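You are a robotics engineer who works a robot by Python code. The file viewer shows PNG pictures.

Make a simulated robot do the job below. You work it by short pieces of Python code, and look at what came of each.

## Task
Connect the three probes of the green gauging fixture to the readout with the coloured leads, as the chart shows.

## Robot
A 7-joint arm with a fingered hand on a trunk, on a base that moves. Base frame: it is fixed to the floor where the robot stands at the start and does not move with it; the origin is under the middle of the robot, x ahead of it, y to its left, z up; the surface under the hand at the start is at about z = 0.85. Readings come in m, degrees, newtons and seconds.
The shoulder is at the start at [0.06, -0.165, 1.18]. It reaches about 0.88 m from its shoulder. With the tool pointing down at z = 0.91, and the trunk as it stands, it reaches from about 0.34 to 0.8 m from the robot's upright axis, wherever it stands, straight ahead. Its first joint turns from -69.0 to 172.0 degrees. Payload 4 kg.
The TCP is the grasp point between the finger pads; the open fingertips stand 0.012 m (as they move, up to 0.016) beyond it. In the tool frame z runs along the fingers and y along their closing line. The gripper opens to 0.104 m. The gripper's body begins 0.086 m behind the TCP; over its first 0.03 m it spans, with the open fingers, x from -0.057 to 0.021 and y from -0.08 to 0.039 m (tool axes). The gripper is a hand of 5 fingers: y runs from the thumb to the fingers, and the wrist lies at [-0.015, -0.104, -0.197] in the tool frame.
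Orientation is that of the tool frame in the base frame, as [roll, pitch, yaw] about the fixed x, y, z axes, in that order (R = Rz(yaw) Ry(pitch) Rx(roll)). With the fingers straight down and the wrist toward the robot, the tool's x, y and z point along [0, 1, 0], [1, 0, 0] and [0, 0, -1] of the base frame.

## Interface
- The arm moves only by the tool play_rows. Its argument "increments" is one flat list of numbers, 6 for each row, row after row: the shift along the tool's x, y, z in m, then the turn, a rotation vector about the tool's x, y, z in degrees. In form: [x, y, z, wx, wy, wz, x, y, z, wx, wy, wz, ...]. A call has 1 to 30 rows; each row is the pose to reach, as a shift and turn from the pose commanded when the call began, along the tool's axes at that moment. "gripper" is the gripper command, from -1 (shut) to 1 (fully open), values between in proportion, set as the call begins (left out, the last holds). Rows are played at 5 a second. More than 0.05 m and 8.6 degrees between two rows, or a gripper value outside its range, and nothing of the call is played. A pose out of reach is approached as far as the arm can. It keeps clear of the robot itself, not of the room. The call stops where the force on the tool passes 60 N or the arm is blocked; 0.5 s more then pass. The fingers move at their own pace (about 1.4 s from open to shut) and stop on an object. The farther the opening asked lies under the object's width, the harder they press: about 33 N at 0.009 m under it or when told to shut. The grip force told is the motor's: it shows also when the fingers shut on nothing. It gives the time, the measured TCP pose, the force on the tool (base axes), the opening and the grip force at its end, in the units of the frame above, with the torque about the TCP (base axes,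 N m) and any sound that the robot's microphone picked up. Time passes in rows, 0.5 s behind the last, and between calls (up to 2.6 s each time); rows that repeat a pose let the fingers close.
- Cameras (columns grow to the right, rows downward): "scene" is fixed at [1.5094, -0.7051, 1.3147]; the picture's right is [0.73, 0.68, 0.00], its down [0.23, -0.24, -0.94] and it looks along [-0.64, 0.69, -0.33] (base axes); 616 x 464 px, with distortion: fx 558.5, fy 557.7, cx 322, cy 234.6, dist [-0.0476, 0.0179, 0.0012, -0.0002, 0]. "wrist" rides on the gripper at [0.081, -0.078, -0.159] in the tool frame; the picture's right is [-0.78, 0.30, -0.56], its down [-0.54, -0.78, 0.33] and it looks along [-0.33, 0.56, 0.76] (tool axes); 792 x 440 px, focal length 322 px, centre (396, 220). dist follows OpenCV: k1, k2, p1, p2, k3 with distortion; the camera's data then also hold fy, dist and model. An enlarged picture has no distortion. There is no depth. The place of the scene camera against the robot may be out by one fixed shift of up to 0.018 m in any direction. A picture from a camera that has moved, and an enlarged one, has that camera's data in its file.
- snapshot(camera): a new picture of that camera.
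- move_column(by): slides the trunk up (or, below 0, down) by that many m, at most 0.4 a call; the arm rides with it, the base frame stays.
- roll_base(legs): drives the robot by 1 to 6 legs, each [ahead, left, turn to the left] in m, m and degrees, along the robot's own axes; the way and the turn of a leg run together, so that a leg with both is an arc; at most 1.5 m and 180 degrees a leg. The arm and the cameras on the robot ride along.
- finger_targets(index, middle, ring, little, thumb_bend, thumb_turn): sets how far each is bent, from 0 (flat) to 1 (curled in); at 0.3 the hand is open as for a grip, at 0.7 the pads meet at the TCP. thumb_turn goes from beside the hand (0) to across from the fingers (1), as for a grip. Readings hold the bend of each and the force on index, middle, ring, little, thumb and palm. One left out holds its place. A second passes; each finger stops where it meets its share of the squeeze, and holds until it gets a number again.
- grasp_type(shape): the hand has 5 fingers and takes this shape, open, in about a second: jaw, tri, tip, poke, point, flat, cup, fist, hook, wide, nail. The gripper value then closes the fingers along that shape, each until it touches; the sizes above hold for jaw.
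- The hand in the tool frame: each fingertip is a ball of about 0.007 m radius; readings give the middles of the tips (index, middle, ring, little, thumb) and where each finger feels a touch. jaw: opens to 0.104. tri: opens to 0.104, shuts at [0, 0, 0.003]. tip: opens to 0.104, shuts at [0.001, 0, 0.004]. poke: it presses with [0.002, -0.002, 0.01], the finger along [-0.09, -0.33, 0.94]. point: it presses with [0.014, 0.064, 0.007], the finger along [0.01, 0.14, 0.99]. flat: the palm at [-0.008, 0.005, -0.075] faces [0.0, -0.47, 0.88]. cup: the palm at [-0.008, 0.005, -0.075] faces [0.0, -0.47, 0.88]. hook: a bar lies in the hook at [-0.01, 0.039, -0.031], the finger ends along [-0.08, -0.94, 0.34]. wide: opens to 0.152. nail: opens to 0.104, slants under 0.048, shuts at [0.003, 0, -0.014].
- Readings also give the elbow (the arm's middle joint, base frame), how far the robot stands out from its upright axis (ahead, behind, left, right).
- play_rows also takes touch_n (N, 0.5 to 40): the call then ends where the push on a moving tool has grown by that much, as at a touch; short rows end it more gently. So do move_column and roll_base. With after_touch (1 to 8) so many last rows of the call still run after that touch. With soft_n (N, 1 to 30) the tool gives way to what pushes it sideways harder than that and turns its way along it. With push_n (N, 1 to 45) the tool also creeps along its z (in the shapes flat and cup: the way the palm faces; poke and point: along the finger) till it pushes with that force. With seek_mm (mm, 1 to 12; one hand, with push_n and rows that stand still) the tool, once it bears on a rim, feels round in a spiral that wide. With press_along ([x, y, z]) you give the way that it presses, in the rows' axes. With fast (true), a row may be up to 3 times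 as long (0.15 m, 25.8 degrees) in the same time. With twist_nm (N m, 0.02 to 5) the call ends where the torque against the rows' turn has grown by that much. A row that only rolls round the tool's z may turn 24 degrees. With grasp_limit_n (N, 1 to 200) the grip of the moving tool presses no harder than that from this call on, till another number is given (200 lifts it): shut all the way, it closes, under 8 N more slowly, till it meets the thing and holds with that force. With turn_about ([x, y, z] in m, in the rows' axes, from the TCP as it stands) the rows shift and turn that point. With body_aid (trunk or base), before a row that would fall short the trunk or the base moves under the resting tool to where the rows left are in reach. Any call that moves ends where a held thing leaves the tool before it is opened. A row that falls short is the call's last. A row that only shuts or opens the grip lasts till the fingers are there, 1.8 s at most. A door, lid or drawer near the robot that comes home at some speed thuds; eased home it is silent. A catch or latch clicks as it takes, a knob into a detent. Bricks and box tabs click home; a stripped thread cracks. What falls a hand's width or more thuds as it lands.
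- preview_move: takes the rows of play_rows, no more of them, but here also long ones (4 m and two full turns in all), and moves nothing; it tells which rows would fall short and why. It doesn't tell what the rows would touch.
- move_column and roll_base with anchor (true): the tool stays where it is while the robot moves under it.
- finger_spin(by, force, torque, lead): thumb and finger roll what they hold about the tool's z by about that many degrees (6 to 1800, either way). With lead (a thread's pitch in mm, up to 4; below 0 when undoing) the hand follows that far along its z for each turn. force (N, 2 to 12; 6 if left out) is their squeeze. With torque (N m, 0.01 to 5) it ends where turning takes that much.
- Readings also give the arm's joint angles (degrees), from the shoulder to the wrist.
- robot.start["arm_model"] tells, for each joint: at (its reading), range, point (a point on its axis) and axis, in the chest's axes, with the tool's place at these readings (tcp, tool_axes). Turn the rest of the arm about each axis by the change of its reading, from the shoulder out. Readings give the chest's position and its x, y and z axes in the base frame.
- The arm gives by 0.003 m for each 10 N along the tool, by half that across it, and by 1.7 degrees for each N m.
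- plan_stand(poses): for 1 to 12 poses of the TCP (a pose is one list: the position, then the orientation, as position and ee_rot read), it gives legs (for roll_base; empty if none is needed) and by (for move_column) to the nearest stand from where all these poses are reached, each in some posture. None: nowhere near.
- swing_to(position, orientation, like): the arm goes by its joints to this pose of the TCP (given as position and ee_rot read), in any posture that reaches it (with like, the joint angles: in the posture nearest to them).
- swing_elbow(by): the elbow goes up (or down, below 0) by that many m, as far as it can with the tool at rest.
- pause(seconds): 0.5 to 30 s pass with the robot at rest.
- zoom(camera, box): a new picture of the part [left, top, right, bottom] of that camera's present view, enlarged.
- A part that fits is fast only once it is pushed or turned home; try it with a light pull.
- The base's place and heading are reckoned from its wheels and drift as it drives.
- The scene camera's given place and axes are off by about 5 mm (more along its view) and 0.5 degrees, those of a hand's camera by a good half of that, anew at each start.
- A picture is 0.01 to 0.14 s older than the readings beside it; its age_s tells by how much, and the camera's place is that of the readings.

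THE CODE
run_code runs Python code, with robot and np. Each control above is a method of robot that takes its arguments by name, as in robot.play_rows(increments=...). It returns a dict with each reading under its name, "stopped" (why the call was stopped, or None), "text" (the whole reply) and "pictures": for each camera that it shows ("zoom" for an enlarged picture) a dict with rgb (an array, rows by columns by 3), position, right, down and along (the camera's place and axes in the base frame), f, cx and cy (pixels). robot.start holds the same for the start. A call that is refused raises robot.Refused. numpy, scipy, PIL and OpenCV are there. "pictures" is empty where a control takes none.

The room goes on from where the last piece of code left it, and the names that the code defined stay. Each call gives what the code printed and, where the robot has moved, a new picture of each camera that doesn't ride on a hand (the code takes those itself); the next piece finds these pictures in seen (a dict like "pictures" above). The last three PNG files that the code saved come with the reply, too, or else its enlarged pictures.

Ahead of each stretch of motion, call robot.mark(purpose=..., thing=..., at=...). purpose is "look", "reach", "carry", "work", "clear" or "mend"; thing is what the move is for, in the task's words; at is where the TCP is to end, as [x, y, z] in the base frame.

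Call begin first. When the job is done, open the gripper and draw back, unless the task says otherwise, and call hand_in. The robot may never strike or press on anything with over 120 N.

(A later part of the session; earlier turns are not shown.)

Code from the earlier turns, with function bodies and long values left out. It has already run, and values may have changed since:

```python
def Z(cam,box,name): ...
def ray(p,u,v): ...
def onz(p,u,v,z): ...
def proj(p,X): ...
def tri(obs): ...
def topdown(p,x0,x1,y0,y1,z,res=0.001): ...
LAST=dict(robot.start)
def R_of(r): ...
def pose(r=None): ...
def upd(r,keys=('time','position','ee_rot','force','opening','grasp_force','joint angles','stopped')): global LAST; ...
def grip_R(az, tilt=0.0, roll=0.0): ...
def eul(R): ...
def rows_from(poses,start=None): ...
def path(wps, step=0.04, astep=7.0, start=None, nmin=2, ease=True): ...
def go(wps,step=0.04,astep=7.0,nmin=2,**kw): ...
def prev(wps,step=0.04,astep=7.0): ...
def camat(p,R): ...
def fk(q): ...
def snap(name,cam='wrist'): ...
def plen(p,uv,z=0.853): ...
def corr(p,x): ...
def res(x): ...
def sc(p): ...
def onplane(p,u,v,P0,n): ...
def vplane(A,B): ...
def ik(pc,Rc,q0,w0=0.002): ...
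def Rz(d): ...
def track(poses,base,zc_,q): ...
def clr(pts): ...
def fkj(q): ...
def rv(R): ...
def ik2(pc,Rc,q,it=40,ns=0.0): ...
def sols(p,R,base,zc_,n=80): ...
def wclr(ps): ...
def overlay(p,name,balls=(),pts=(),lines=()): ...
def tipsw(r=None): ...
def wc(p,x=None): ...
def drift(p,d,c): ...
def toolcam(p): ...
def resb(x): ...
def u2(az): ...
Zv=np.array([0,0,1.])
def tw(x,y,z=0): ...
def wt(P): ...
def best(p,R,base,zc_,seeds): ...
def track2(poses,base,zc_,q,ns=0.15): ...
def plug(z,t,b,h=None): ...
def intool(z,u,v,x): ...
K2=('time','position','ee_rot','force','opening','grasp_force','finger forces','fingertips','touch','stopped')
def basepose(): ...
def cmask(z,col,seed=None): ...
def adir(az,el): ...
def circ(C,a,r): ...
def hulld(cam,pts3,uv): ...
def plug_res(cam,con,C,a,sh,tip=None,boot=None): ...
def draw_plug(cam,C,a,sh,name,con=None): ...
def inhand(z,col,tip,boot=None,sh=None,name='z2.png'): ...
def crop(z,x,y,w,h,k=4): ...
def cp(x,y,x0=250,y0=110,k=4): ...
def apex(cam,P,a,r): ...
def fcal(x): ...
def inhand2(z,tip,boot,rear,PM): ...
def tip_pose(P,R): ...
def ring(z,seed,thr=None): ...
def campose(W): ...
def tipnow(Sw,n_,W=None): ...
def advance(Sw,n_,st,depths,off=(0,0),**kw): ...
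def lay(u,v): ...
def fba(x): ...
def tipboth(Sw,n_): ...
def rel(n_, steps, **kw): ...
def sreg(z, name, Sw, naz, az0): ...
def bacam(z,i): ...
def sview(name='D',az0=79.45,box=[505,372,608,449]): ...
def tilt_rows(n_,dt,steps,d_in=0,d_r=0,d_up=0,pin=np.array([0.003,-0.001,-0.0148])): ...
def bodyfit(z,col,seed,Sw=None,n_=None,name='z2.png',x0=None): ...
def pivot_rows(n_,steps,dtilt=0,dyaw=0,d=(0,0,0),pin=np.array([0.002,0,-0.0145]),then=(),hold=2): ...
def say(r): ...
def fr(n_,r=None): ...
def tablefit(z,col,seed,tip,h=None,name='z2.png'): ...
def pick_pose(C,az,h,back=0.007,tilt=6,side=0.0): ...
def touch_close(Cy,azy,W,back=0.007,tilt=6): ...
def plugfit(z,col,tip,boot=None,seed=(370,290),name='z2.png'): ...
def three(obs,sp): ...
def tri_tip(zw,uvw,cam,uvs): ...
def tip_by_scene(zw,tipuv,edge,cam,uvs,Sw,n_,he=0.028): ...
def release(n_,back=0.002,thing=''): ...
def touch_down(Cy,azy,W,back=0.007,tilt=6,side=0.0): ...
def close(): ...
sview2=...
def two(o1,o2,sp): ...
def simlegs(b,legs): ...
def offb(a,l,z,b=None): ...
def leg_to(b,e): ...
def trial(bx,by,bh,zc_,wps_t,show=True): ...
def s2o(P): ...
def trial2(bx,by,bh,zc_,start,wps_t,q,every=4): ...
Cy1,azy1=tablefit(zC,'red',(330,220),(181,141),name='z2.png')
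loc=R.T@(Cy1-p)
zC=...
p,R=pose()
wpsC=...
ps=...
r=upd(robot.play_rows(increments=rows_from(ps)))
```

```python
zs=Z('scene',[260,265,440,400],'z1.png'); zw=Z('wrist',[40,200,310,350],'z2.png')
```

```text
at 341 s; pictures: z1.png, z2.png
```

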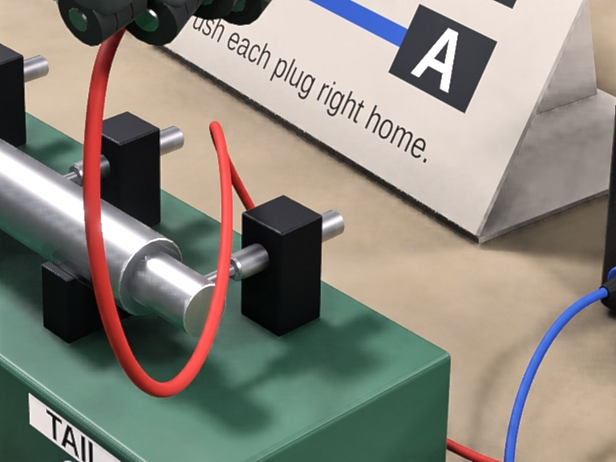

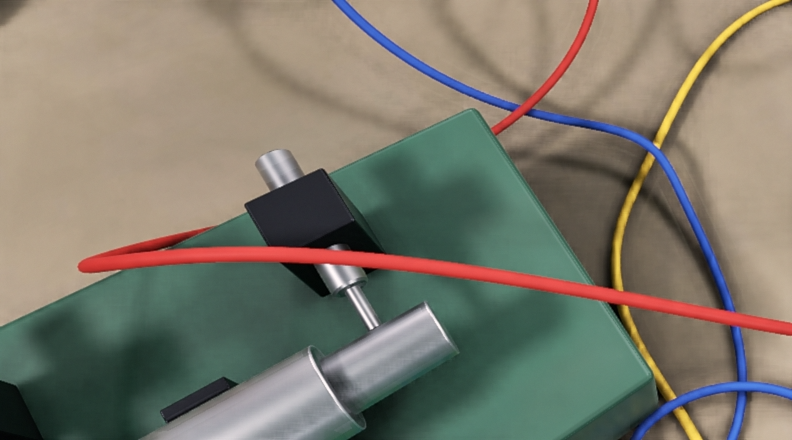

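```python
cw=wc(zw); cs0=sc(zs)
# register by the fixture's top corners
A_w=onz(cw,474,109,0.92); B_w=onz(cw,653,374,0.92); A_s=onz(cs0,449,354,0.92)
print('corner rear right',wt(A_w),'front right',wt(B_w),'scene',wt(A_s))
cs=dict(cs0); B=Rz(1.5); cs['position']=B@(cs0['position']-A_s)+A_w
for k in('right','down','along'): cs[k]=B@cs0[k]
sp=np.array([(251,207),(236,178),(222,148),(214,126),(221,150),(226,200),(224,260),(214,320),(197,365),(165,390),(135,372),(110,320),(96,250),(92,170),(97,90),(112,40)],float)
wp_=np.array([(208,231),(160,242),(110,255),(83,266),(130,261),(220,254),(320,256),(420,266),(520,281),(620,297),(720,316),(791,328)],float)
def dens(P,n=30): 
    return np.vstack([np.linspace(P[i],P[i+1],n,endpoint=False) for i in range(len(P)-1)])
SD=dens(sp)
for i,(u,v) in enumerate(wp_):
    o1,d1=ray(cw,u,v); res_=[]
    for j,(a,b_) in enumerate(SD):
        o2,d2=ray(cs,a,b_); M=np.stack([d1,-d2],1); t=np.linalg.lstsq(M,o2-o1,rcond=None)[0]; P1=o1+t[0]*d1; P2=o2+t[1]*d2
        res_.append((np.linalg.norm(P1-P2),j,P1))
    e=np.array([x[0] for x in res_]); loc=[j for j in range(len(e)) if (j==0 or e[j]<e[j-1]) and (j==len(e)-1 or e[j]<=e[j+1]) and e[j]<0.012]
    print((u,v),[(j//30,round(e[j],3),wt(res_[j][2]).round(3).tolist()) for j in loc])
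print('TAIL post top',wt(onz(cw,290,205,0.985)),'shaft end',wt(onz(cw,440,328,0.96)),'hand',wt(pose()[0]))
```

```text
corner rear right [0.7843 0.2249 0.92  ] front right [0.7957 0.0992 0.92  ] scene [0.8146 0.1927 0.92  ]
(np.float64(208.0), np.float64(231.0)) [(0, np.float64(0.005), [0.705, 0.199, 0.957]), (3, np.float64(0.006), [0.714, 0.176, 1.003])]
(np.float64(160.0), np.float64(242.0)) [(0, np.float64(0.003), [0.692, 0.207, 0.948]), (3, np.float64(0.004), [0.703, 0.182, 0.996])]
(np.float64(110.0), np.float64(255.0)) [(0, np.float64(0.0), [0.678, 0.213, 0.94]), (3, np.float64(0.001), [0.691, 0.188, 0.988])]
(np.float64(83.0), np.float64(266.0)) [(2, np.float64(0.001), [0.68, 0.197, 0.971]), (4, np.float64(0.0), [0.68, 0.198, 0.969])]
(np.float64(130.0), np.float64(261.0)) [(2, np.float64(0.0), [0.692, 0.189, 0.978]), (3, np.float64(0.0), [0.693, 0.186, 0.984])]
(np.float64(220.0), np.float64(254.0)) [(1, np.float64(0.0), [0.711, 0.177, 0.985]), (3, np.float64(0.0), [0.715, 0.169, 1.003])]
(np.float64(320.0), np.float64(256.0)) [(2, np.float64(0.002), [0.734, 0.156, 1.005]), (4, np.float64(0.0), [0.733, 0.159, 0.998])]
(np.float64(420.0), np.float64(266.0)) [(2, np.float64(0.006), [0.754, 0.136, 1.018]), (5, np.float64(0.0), [0.752, 0.146, 0.993])]
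(np.float64(520.0), np.float64(281.0)) [(5, np.float64(0.0), [0.772, 0.13, 0.988]), (14, np.float64(0.011), [0.773, 0.099, 1.08])]
(np.float64(620.0), np.float64(297.0)) [(6, np.float64(0.0), [0.794, 0.111, 0.989]), (14, np.float64(0.006), [0.787, 0.084, 1.087])]
(np.float64(720.0), np.float64(316.0)) [(7, np.float64(0.0), [0.815, 0.091, 0.991]), (14, np.float64(0.0), [0.801, 0.069, 1.094])]
(np.float64(791.0), np.float64(328.0)) [(8, np.float64(0.0), [0.83, 0.075, 0.998]), (14, np.float64(0.0), [0.812, 0.059, 1.094])]
TAIL post top [0.7297 0.1833 0.985 ] shaft end [0.7475 0.1375 0.96  ] hand [0.8577 0.0407 1.1247]
at 341 s; pictures: none, as the robot has not moved
```

```python
wpsM=[(tw(0.83,0.15,1.27),grip_R(116,26)),(tw(0.82,0.27,1.39),grip_R(112,35)),(tw(0.91,0.22,1.39),grip_R(112,35))]
r=prev(wpsM,0.04)
r=prev(wpsM+[(tw(0.95,0.06,1.25),grip_R(114,25)),(tw(0.92,-0.02,1.03),grip_R(112,15))],0.04)
```

```text
14 would fall short: row 10, 11, 12, 13, 14 (row 10: the arm is stretched; short by 0.013 m and 1.0 degrees; no clear posture reaches the last pose from here; it does with the base 0.0 m ahead and -0.2 to the left; it does with the tool turned by [9.0, -23.0, -17.0] degrees about the base axes; with body_aid the robot looks for a place from which the rows are in reach)
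fingertips at the last pose, as now bent (base frame): [[1.277, -0.211, 1.402], [1.278, -0.249, 1.432], [1.284, -0.266, 1.427], [1.288, -0.278, 1.425], [1.255, -0.221, 1.402]]
26 would fall short: row 10, 11, 12, 13, 14, 15, 16, 17, 18 (row 10: the arm is stretched; short by 0.014 m and 1.0 degrees; another posture of the arm reaches the last pose; with body_aid the robot looks for a place from which the rows are in reach)
fingertips at the last pose, as now bent (base frame): [[1.246, -0.445, 1.043], [1.243, -0.472, 1.084], [1.249, -0.49, 1.085], [1.253, -0.501, 1.087], [1.224, -0.455, 1.044]]
at 341 s; pictures: scene
```

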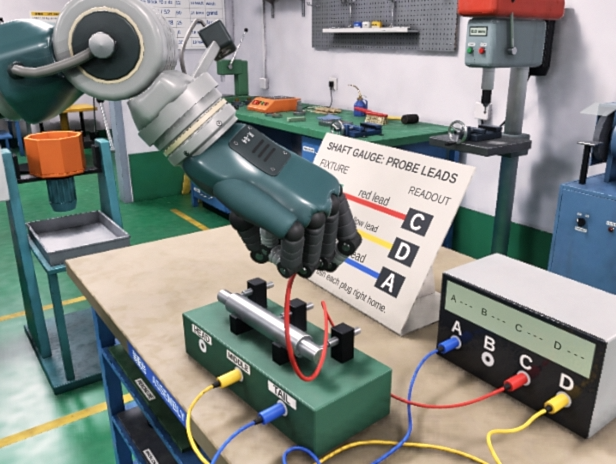

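```python
wpsM=[(tw(0.835,0.15,1.27),grip_R(102,30)),(tw(0.825,0.27,1.38),grip_R(90,45)),(tw(0.90,0.22,1.39),grip_R(84,45))]
r=prev(wpsM,0.04)
wpsN=[(tw(0.94,0.09,1.27),grip_R(88,32)),(tw(0.92,0.0,1.03),grip_R(98,16))]
r=prev(wpsM+wpsN,0.04)
r=prev(wpsM+wpsN+[(tw(0.80,-0.035,0.965),grip_R(95,14)),(tw(0.545,-0.035,0.96),grip_R(84,14))],0.04)
```

```text
13 every row is in reach
fingertips at the last pose, as now bent (base frame): [[1.265, -0.217, 1.401], [1.248, -0.256, 1.425], [1.245, -0.273, 1.416], [1.243, -0.284, 1.412], [1.241, -0.216, 1.401]]
24 every row is in reach
fingertips at the last pose, as now bent (base frame): [[1.25, -0.428, 1.043], [1.24, -0.454, 1.083], [1.242, -0.472, 1.084], [1.243, -0.484, 1.086], [1.226, -0.433, 1.044]]
30 every row is in reach
fingertips at the last pose, as now bent (base frame): [[0.874, -0.405, 0.974], [0.859, -0.426, 1.015], [0.856, -0.445, 1.016], [0.854, -0.457, 1.018], [0.85, -0.404, 0.975]]
at 341 s; pictures: scene
```

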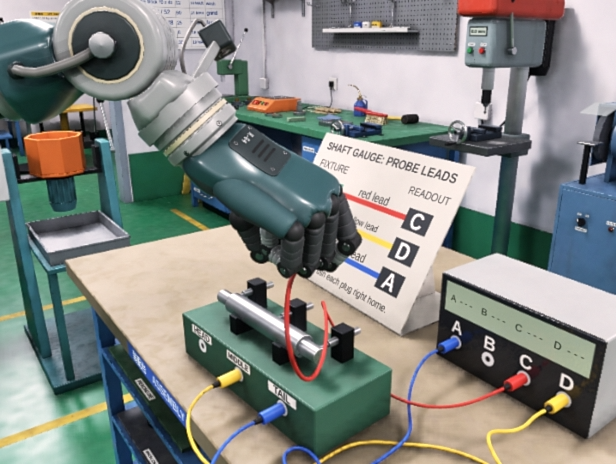

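```python
robot.mark(purpose='mend',thing='red lead looped round the TAIL post',at=[float(v) for v in wpsM[-1][0]])
r=go(wpsM,0.035); say(r)
W=snap('w.png'); zs=Z('scene',[260,230,560,456],'z1.png')
```

```text
{'time': 344.8, 'position': [1.2536, -0.2065, 1.3881], 'ee_rot': [179.9, -45.1, 84.3], 'force': [0.6, 0.1, -0.3], 'opening': 0.0077, 'grasp_force': 18.1, 'joint angles': [132.4, 67.7, -109.7, 36.4, 74.9, -58.5, 67.1], 'stopped': None}
at 345 s; pictures: scene, w.png, z1.png
```

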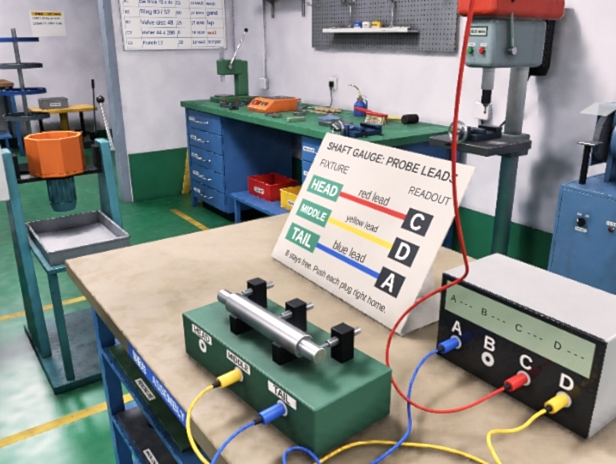

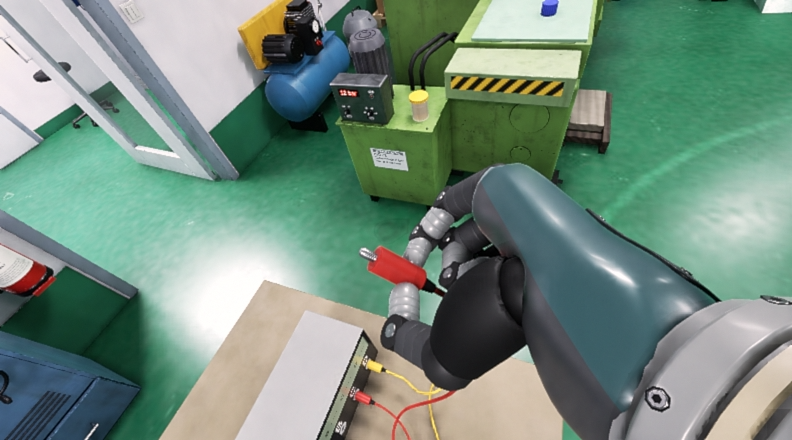

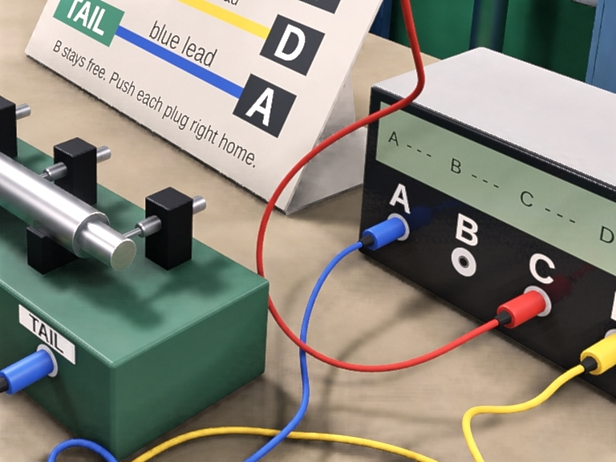

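```python
wpsN=[(tw(0.935,0.07,1.30),grip_R(88,34)),(tw(0.935,-0.06,1.14),grip_R(95,22)),(tw(0.88,-0.10,0.99),grip_R(100,15))]
r=prev(wpsN,0.04)
r2=prev(wpsN+[(tw(0.72,-0.075,0.965),grip_R(95,14)),(tw(0.545,-0.025,0.96),grip_R(84,14))],0.04)
if 'every row' in r['text'] and 'every row' in r2['text']:
    robot.mark(purpose='carry',thing='red lead plug to socket HEAD',at=[float(v) for v in tw(0.545,0.03,0.877)])
    r=go(wpsN,0.035); say(r)
    W=snap('w.png')
```

```text
16 every row is in reach
fingertips at the last pose, as now bent (base frame): [[1.194, -0.523, 1.006], [1.185, -0.548, 1.046], [1.187, -0.567, 1.047], [1.188, -0.579, 1.049], [1.17, -0.529, 1.007]]
25 every row is in reach
fingertips at the last pose, as now bent (base frame): [[0.875, -0.397, 0.977], [0.86, -0.418, 1.017], [0.857, -0.437, 1.019], [0.855, -0.449, 1.021], [0.851, -0.396, 0.977]]
{'time': 349.7, 'position': [1.1845, -0.5245, 0.9916], 'ee_rot': [-179.7, -15.1, 100.1], 'force': [0.4, -0.4, 0.0], 'opening': 0.0076, 'grasp_force': 17.4, 'joint angles': [142.1, 133.5, -113.6, 83.9, 50.4, -63.4, 30.0], 'stopped': None}
at 350 s; pictures: scene, w.png
```

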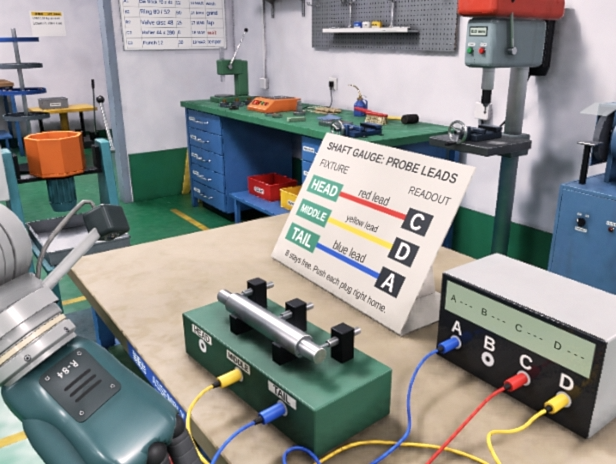

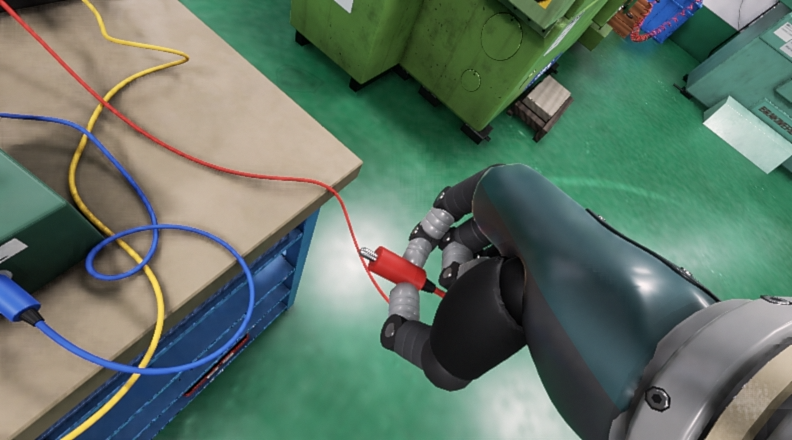

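```python
wps=[(tw(0.72,-0.075,0.985),grip_R(94,14)),(tw(0.548,-0.02,0.955),grip_R(83.5,14))]
r=prev(wps,0.03)
if 'every row' in r['text']:
    r=go(wps,0.028); say(r)
    W=snap('w.png')
```

```text
14 every row is in reach
fingertips at the last pose, as now bent (base frame): [[0.877, -0.389, 0.968], [0.863, -0.41, 1.009], [0.86, -0.429, 1.011], [0.857, -0.441, 1.013], [0.854, -0.388, 0.969]]
{'time': 353.1, 'position': [0.8693, -0.3892, 0.9537], 'ee_rot': [179.8, -13.8, 83.6], 'force': [0.0, 0.3, 0.1], 'opening': 0.0075, 'grasp_force': 17.8, 'joint angles': [110.7, 97.1, -148.0, 135.9, 24.5, -87.5, 146.5], 'stopped': None}
at 353 s; pictures: scene, w.png
```

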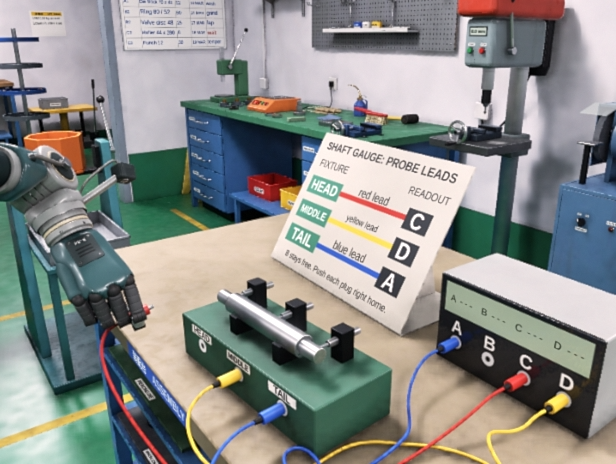

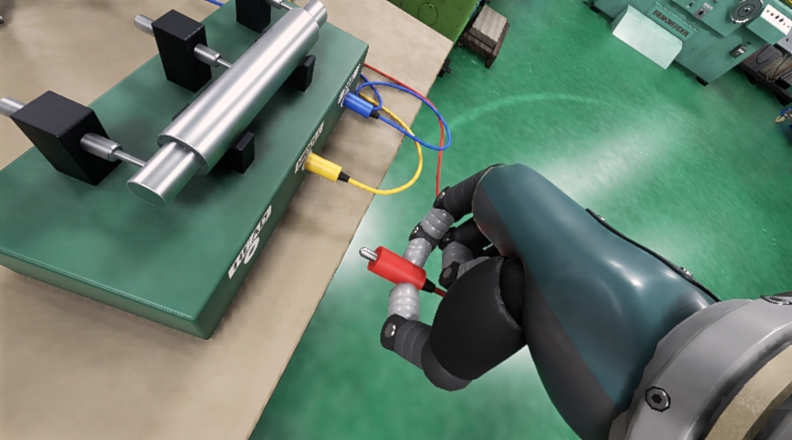

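```python
zp=Z('wrist',[335,222,467,295],'z1.png'); zH=Z('wrist',[186,210,318,283],'z2.png'); zM=Z('wrist',[260,80,440,180],'z3.png')
print(LAST['text'])
```

```text
time: 353.1
position: [0.8693, -0.3892, 0.9537]
ee_rot: [179.8, -13.8, 83.6]
force: [0.0, 0.3, 0.1]
ft_torque: [0.0, 0.0, -0.04]
opening: 0.0075
grasp_force: 17.8
shape: nail
bend: [0.75, 1.0, 1.0, 1.0, 0.5, 1.0]
finger forces: [15.5, 0.0, 0.0, 0.0, 15.4, 0.1]
fingertips: [[0.0035, 0.0087, -0.0144], [-0.0095, -0.0035, -0.0591], [-0.0266, -0.0046, -0.0657], [-0.0373, -0.0049, -0.0697], [0.0026, -0.0133, -0.0146]]
touch: [[0.0041, 0.0058, -0.0141], -, -, -, [0.0028, -0.0095, -0.0149]]
joint angles: [110.7, 97.1, -148.0, 135.9, 24.5, -87.5, 146.5]
elbow: [0.9152, -0.6779, 1.2786]
joints allow a turn about the tool's z of: [30.0, -360.0]
trunk travel left (down, up): [-0.796, 0.114]
robot x, y, heading: [0.4116, -0.6344, 80.7]
stands out: [0.327, 0.24, 0.24, 0.581]
chest position: [0.4171, -0.6353, 1.3034]
chest axes: [[0.1616, 0.9868, -0.0007], [-0.9868, 0.1616, 0.0038], [0.0039, 0.0001, 1.0]]
at 353 s; pictures: z1.png, z2.png, z3.png
```

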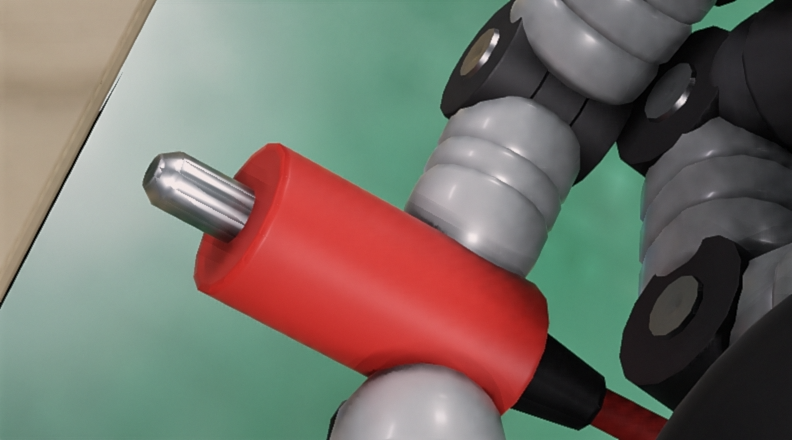

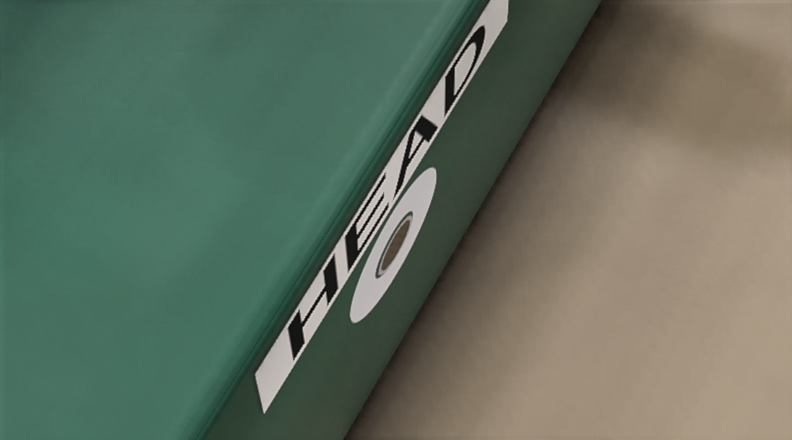

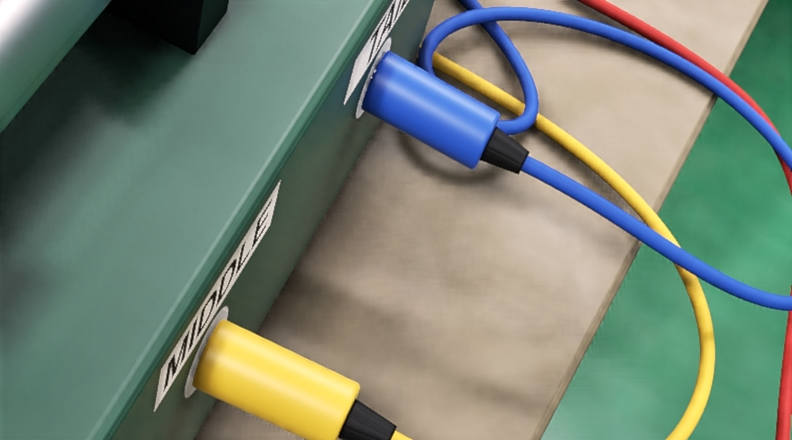

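```python
TIP,AXS=plugfit(zp,'red',(151,175),(598,409),name='z1.png')
X,NAZ3=three([(zH,394,244),(zM,207,352),(zM,374,78.5)],0.0957); print(X,NAZ3,wt(X[0]))
for h in (0.886,0.889,0.892): print(h,onz(wc(zH),394,244,h))
e1=onz(wc(zH),601,0,0.851); e2=onz(wc(zH),345,437,0.851); print(np.degrees(np.arctan2(*(e1-e2)[[1,0]]))+90)
print('tip now',wt(pose()[0]+pose()[1]@TIP))
zT=Z('wrist',[320,82,392,122],'z2.png')
```

```text
tip [ 0.0352 -0.0021 -0.0134] yaw,el [-3.2  1.9] r 0.00733 pinch behind front 0.0226 cost 64.4
0.886 [ 0.9811 -0.301   0.886 ] 0.0968 0.0966 -4.54
0.889 [ 0.9788 -0.3014  0.889 ] 0.0955 0.0954 -4.54
0.892 [ 0.9765 -0.3018  0.892 ] 0.0943 0.0942 -4.54
[array([ 0.8838, -0.2937,  0.8885]), array([ 0.9792, -0.3013,  0.8885]), array([ 1.0745, -0.3089,  0.8885])] 85.46045686572852 [0.5475 0.0768 0.8885]
0.886 [ 0.8847 -0.2933  0.886 ]
0.889 [ 0.8836 -0.2938  0.889 ]
0.892 [ 0.8825 -0.2943  0.892 ]
85.608612738404
tip now [0.545  0.011  0.9751]
at 353 s; pictures: z1.png, z2.png
```

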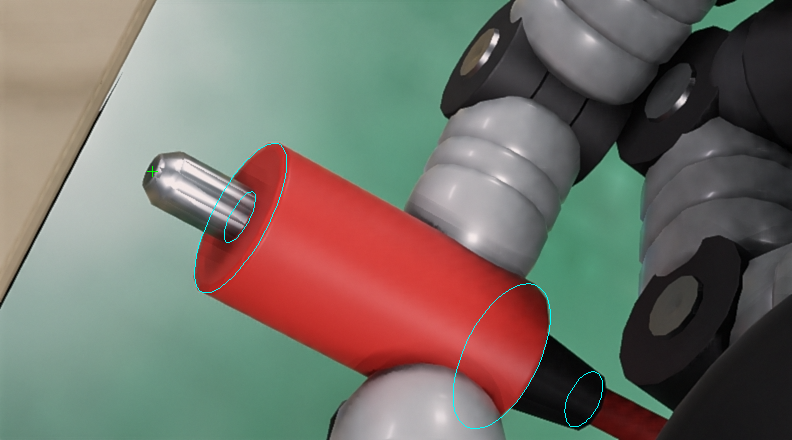

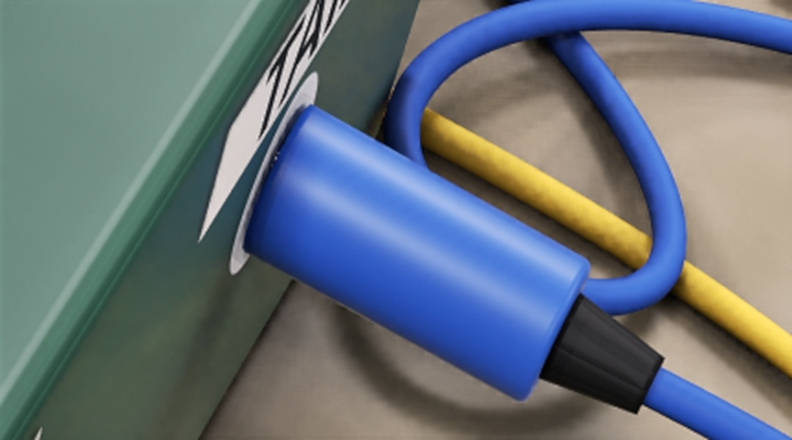

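```python
TIP=np.array([0.0352,-0.0020,-0.0131])
Sw=np.array(X[0]); NAZ=85.5; n_=u2(NAZ); Dw=Sw+0.003*Zv
Ri=grip_R(NAZ-2.5,6)
wps=[tip_pose(Dw-0.038*n_+0.022*Zv,grip_R(NAZ-2.5,9)),tip_pose(Dw-0.018*n_+0.002*Zv,Ri),tip_pose(Dw-0.008*n_,Ri)]
r=prev(wps,0.022)
if 'every row' in r['text']:
    robot.mark(purpose='carry',thing='red lead plug to socket HEAD',at=[float(v) for v in wps[-1][0]])
    r=go(wps,0.022); say(r)
    st=tipboth(Dw,n_); W=snap('w.png'); cam=sview2('HEAD',Sw,84.09,[150,310,246,382])
```

```text
7 every row is in reach
fingertips at the last pose, as now bent (base frame): [[0.89, -0.334, 0.889], [0.876, -0.349, 0.933], [0.872, -0.367, 0.937], [0.87, -0.378, 0.941], [0.867, -0.332, 0.89]]
{'time': 355.6, 'position': [0.8792, -0.337, 0.8757], 'ee_rot': [180.0, -6.0, 82.5], 'force': [-0.2, 0.5, 0.0], 'opening': 0.0073, 'grasp_force': 18.2, 'joint angles': [80.8, 74.8, -125.6, 116.4, 36.4, -80.8, 153.1], 'stopped': None}
cam tip: in -7.7 right 0.2 up -0.1 | read tip: in -9.8 right -1.4 up 0.9 |
at 356 s; pictures: scene, w.png, z1.png
```

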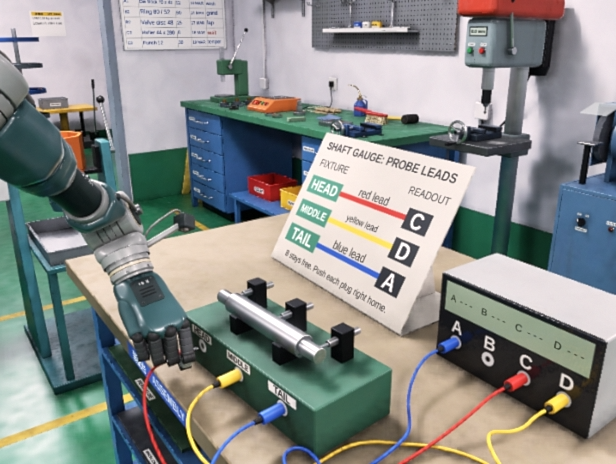

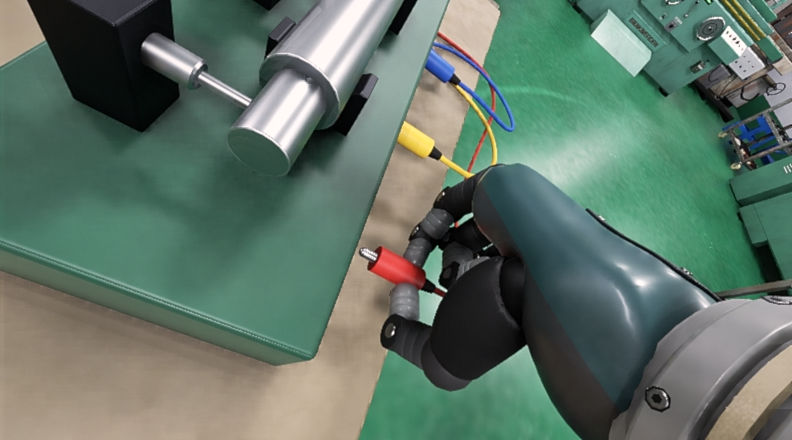

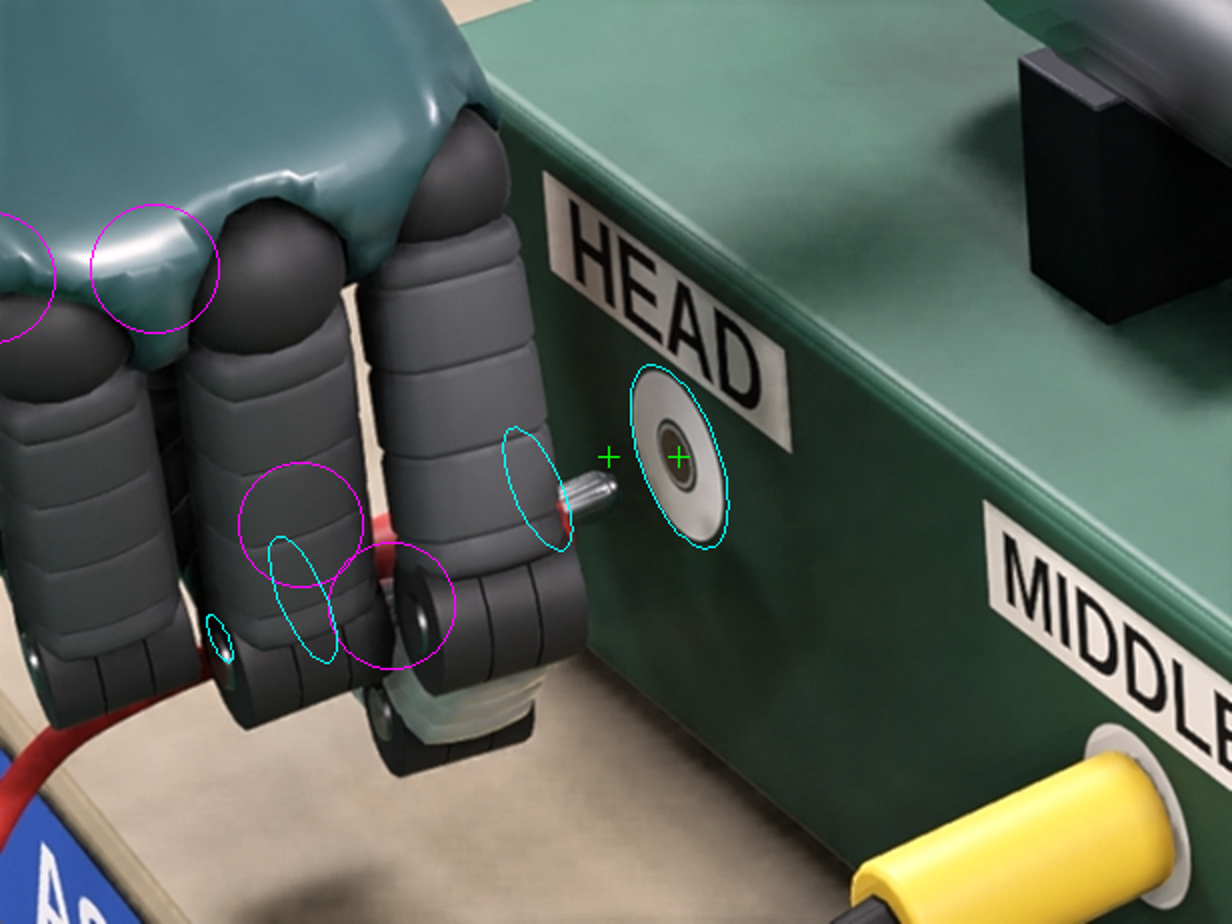

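```python
robot.mark(purpose='work',thing='red lead plug into socket HEAD',at=[float(v) for v in pose()[0]+0.017*n_])
rr,uu=0.0,0.1
r=rel(n_,[(3,rr,uu),(5.5,rr,uu)]+[(5.5+1.2*k,rr,uu) for k in range(1,11)],touch_n=3.5)
st=tipboth(Dw,n_); fr(n_,r); cam=sview2('HEAD',Sw,84.09,[150,310,246,382]); zq=Z('wrist',[335,222,467,295],'z2.png')
```

```text
{'time': 357.8, 'position': [0.8813, -0.3257, 0.8746], 'ee_rot': [180.0, -6.1, 82.5], 'force': [0.1, -2.6, 0.2], 'mean force': None, 'ft_torque': [0.04, -0.02, 0.02], 'finger forces': [18.0, 0.1, 0.0, 0.0, 18.1, 0.0], 'touch': [[0.0044, 0.0054, -0.014], None, None, None, [0.0036, -0.0077, -0.015]], 'stopped': "stopped in row 8: the force on the tool changed by as much as was asked; the commanded pose now lies on the row's line, as far along as the tool got"}
cam tip: in 4.1 right 0.2 up 0.5 | read tip: in 1.6 right -0.2 up -0.1 | 
force in -2.6 right 0.3 up 0.2
at 358 s; pictures: scene, z1.png, z2.png
```

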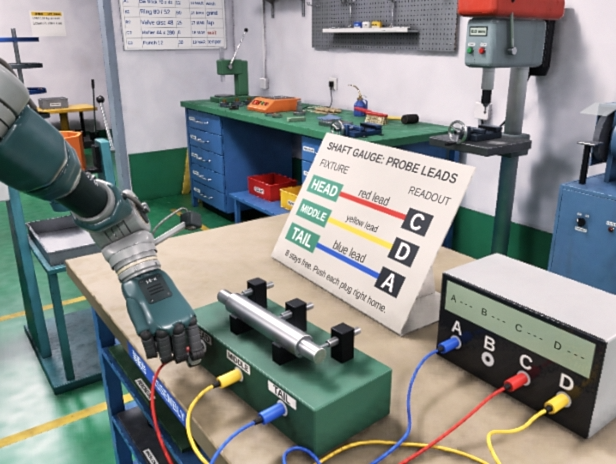

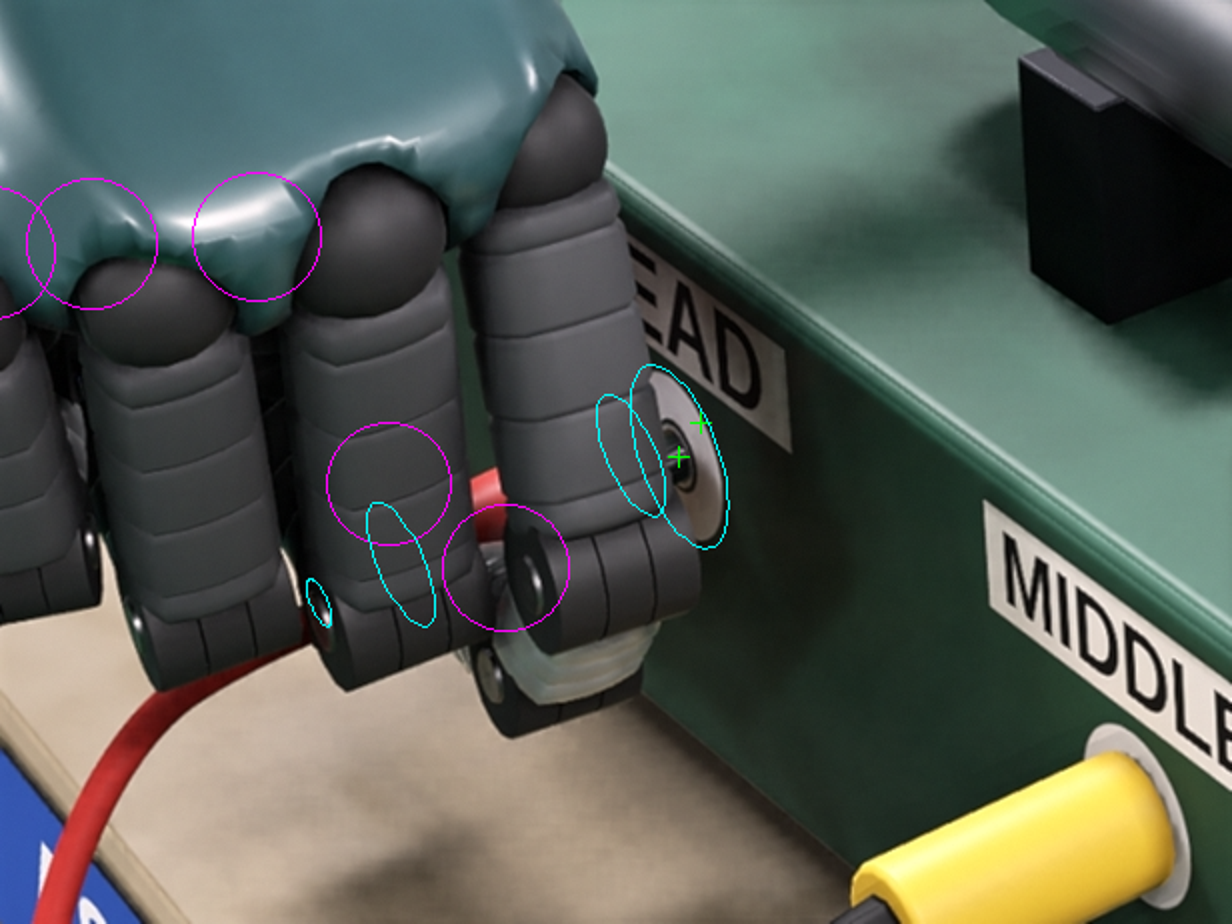

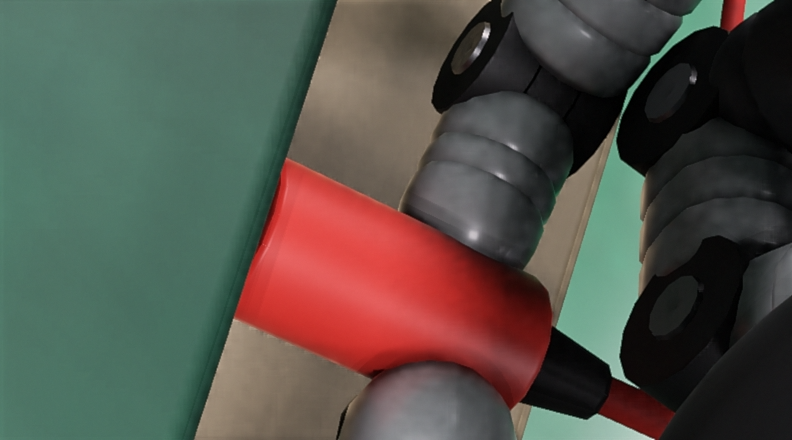

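```python
r=upd(robot.play_rows(increments=pivot_rows(n_,6,dtilt=-1.0,dyaw=-3,d=(5,0,0.5),then=[(0.8*k,0,0) for k in range(1,10)],hold=0),touch_n=13,grasp_limit_n=22),K2); say(r)
st=tipboth(Dw,n_); fr(n_,r); zq=Z('wrist',[335,222,467,295],'z2.png')
```

```text
{'time': 361.1, 'position': [0.8811, -0.3217, 0.8747], 'ee_rot': [-179.6, -4.9, 79.7], 'force': [-2.5, -13.9, 0.3], 'opening': 0.0072, 'grasp_force': 21.5, 'finger forces': [19.9, 0.1, 0.1, 0.0, 21.2, 0.0], 'fingertips': [[0.0041, 0.0084, -0.0132], [-0.0095, -0.0035, -0.0591], [-0.0266, -0.0046, -0.0657], [-0.0373, -0.0049, -0.0697], [0.0004, -0.0127, -0.0148]], 'touch': [[0.0033, 0.0063, -0.013], None, None, None, [0.0022, -0.008, -0.0138]], 'stopped': None}
cam tip: in 7.4 right 1.3 up -0.9 | read tip: in 5.9 right 1.1 up -0.7 | 
force in -14.1 right -1.4 up 0.3
at 361 s; pictures: scene, z2.png
```

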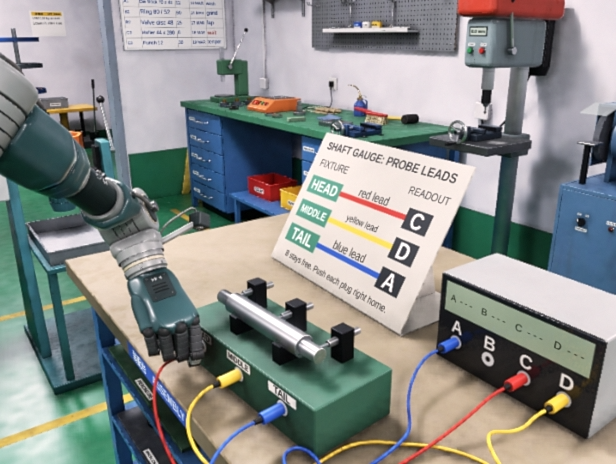

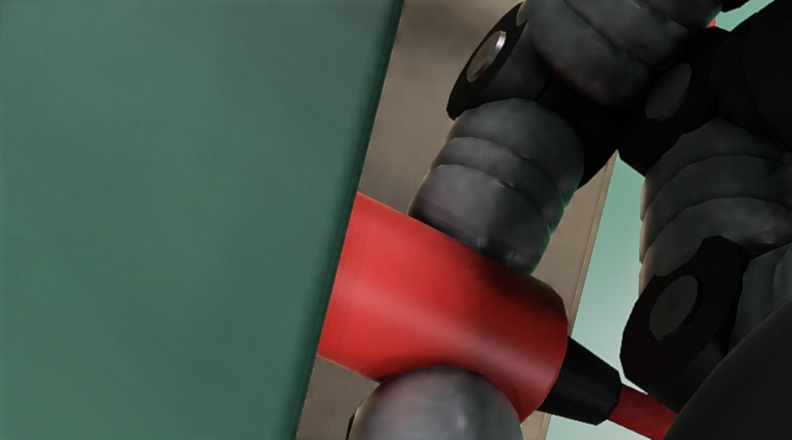

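```python
c=wc(zq)
for h in (0.8885,0.8905):
    a=onz(c,338,274,h); b_=onz(c,615,400,h); print(h,'az',np.degrees(np.arctan2(*(a-b_)[[1,0]])),'boot end in/right',(b_-Sw)@n_,(b_-Sw)@np.cross(n_,Zv))
e1=onz(c,403,0,0.92); e2=onz(c,298,439,0.92); print('face normal',np.degrees(np.arctan2(*(e1-e2)[[1,0]]))+90)
cam=sview2('HEAD',Sw,84.09,[150,310,246,382])
```

```text
0.8885 az 84.92606384637897 boot end in/right -0.04452648563922793 0.00023845151179547808
0.8905 az 84.92606384637922 boot end in/right -0.04324236388114139 -0.0006878786379578718
face normal 86.04334990517991
at 361 s; pictures: z1.png
```

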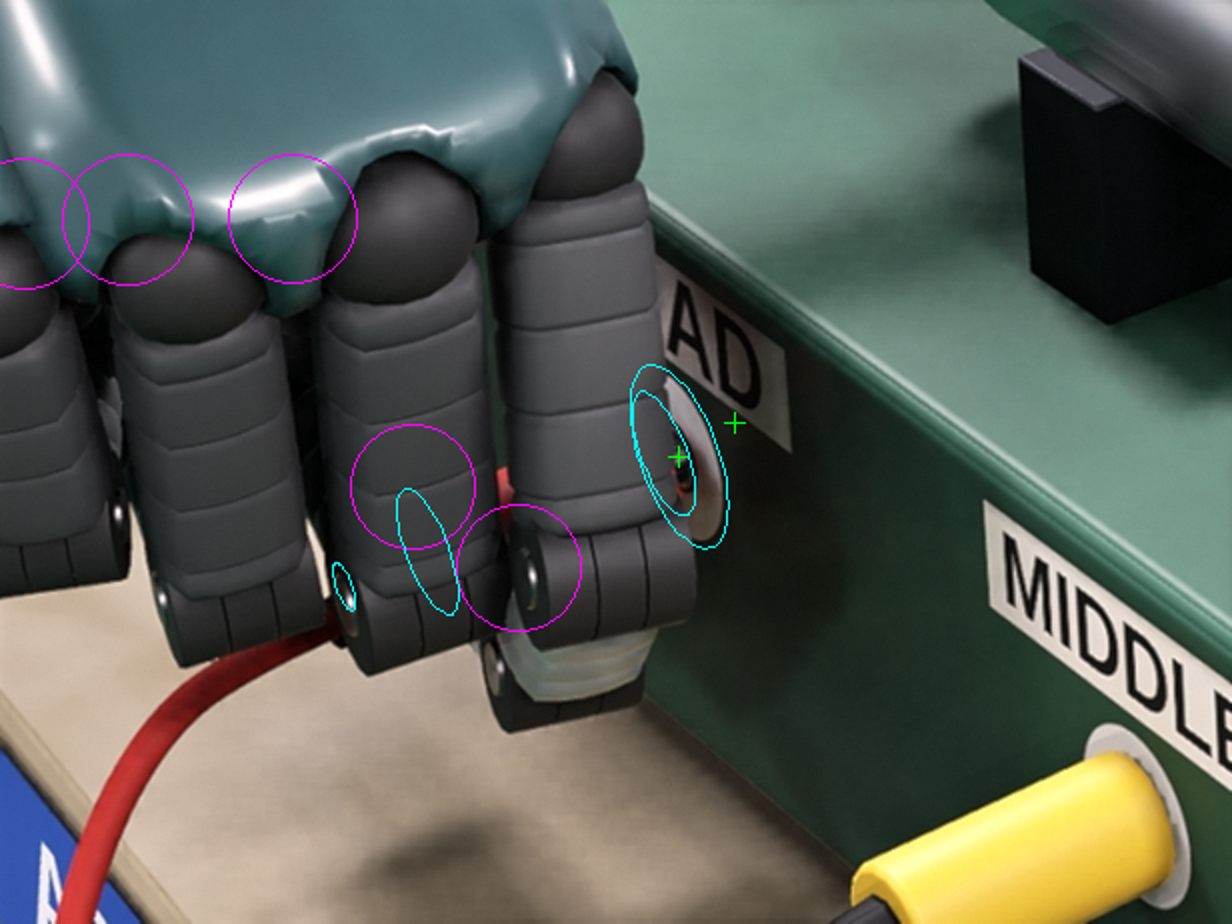

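```python
r=rel(n_,[(0.7*k,-0.2,0.3) for k in range(1,8)],touch_n=5,grasp_limit_n=24)
st=tipboth(Dw,n_); fr(n_,r); zq=Z('wrist',[335,222,467,295],'z2.png')
```

```text
{'time': 363.1, 'position': [0.8811, -0.3186, 0.8765], 'ee_rot': [-179.7, -4.8, 79.7], 'force': [-1.9, -6.7, 2.8], 'mean force': None, 'ft_torque': [0.12, -0.03, 0.04], 'finger forces': [23.3, 0.0, 0.1, 0.0, 23.9, 0.0], 'touch': [[0.0025, 0.0061, -0.0146], None, None, None, [0.0026, -0.0079, -0.0162]], 'stopped': "stopped in row 7: the force on the tool changed by as much as was asked; the commanded pose now lies on the row's line, as far along as the tool got"}
['heard: snap']
cam tip: in 9.8 right -0.4 up -0.8 | read tip: in 9.0 right 0.8 up 1.0 | 
force in -6.8 right -1.4 up 2.8
at 363 s; pictures: scene, z2.png
```

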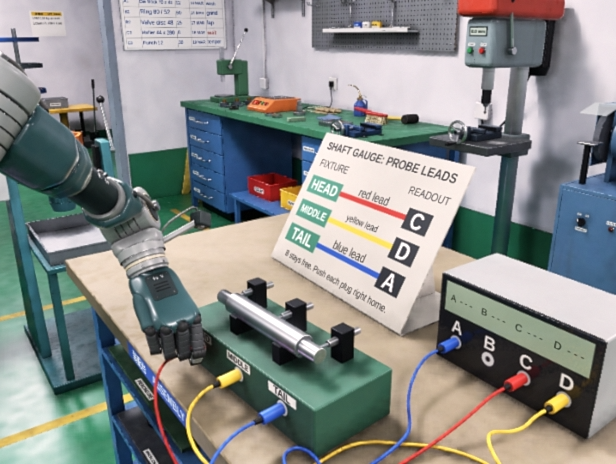

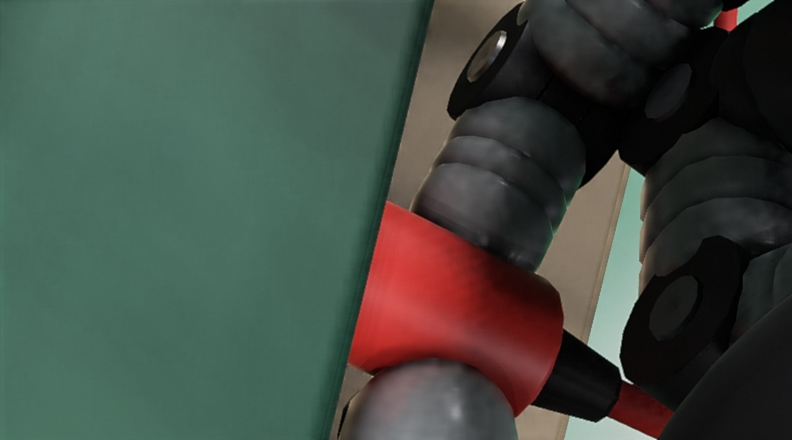

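```python
r=rel(n_,[(-2.5,0,0.3),(-5,0,0.5),(-7.5,0,0.5),(-7.5,0,0.5),(-7.5,0,0.5)])
fr(n_,r); st=tipboth(Dw,n_); zq=Z('wrist',[335,222,467,295],'z2.png')
```

```text
{'time': 364.1, 'position': [0.8796, -0.3196, 0.8766], 'ee_rot': [-179.6, -5.0, 79.9], 'force': [-1.9, 3.5, 1.0], 'mean force': [-1.68, 2.86, 0.5], 'ft_torque': [-0.07, -0.03, 0.13], 'finger forces': [21.9, 0.0, 0.0, 0.0, 23.0, 0.0], 'touch': [[0.003, 0.0059, -0.0137], None, None, None, [0.0041, -0.0095, -0.015]], 'stopped': None}
force in 2.7 right -1.9 up 0.5
cam tip: in 7.8 right -1.8 up 0.9 | read tip: in 7.8 right -0.7 up 1.2 |
at 364 s; pictures: scene, z2.png
```

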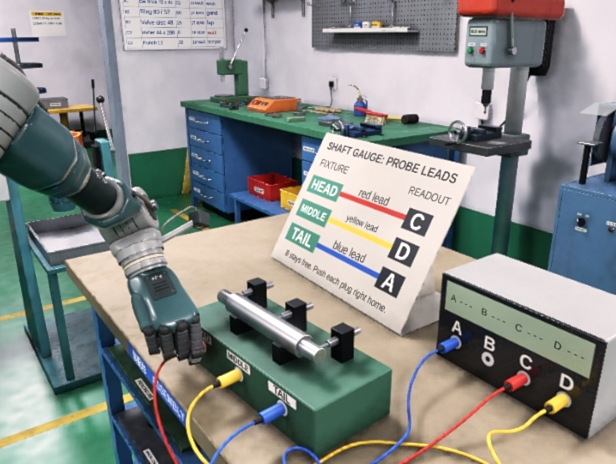

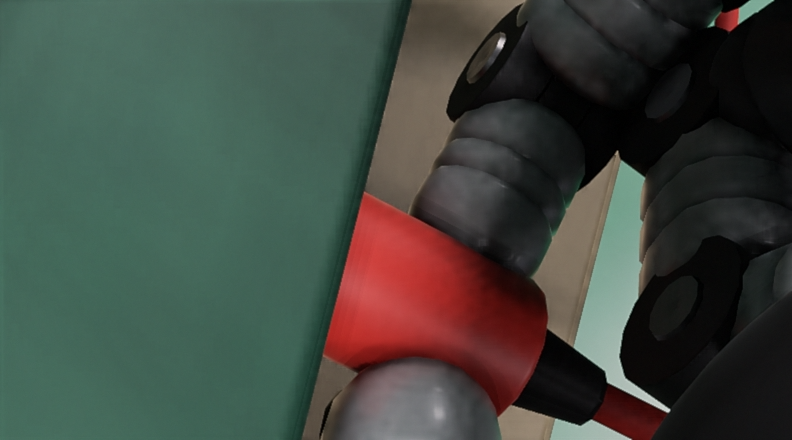

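```python
r=rel(n_,[(-2,0,0),(-2,0,0),(-2,0,0)])
fr(n_,r); zq=Z('wrist',[335,222,467,295],'z2.png')
```

```text
{'time': 364.8, 'position': [0.8807, -0.3208, 0.8766], 'ee_rot': [-179.7, -4.9, 80.0], 'force': [-1.7, 7.2, 0.2], 'mean force': [-2.11, 6.77, 0.23], 'ft_torque': [-0.09, -0.05, 0.12], 'finger forces': [21.8, 0.1, 0.0, 0.0, 23.5, 0.0], 'touch': [[0.0033, 0.0048, -0.0139], None, None, None, [0.0051, -0.009, -0.0149]], 'stopped': None}
force in 6.6 right -2.6 up 0.2
at 365 s; pictures: scene, z2.png
```

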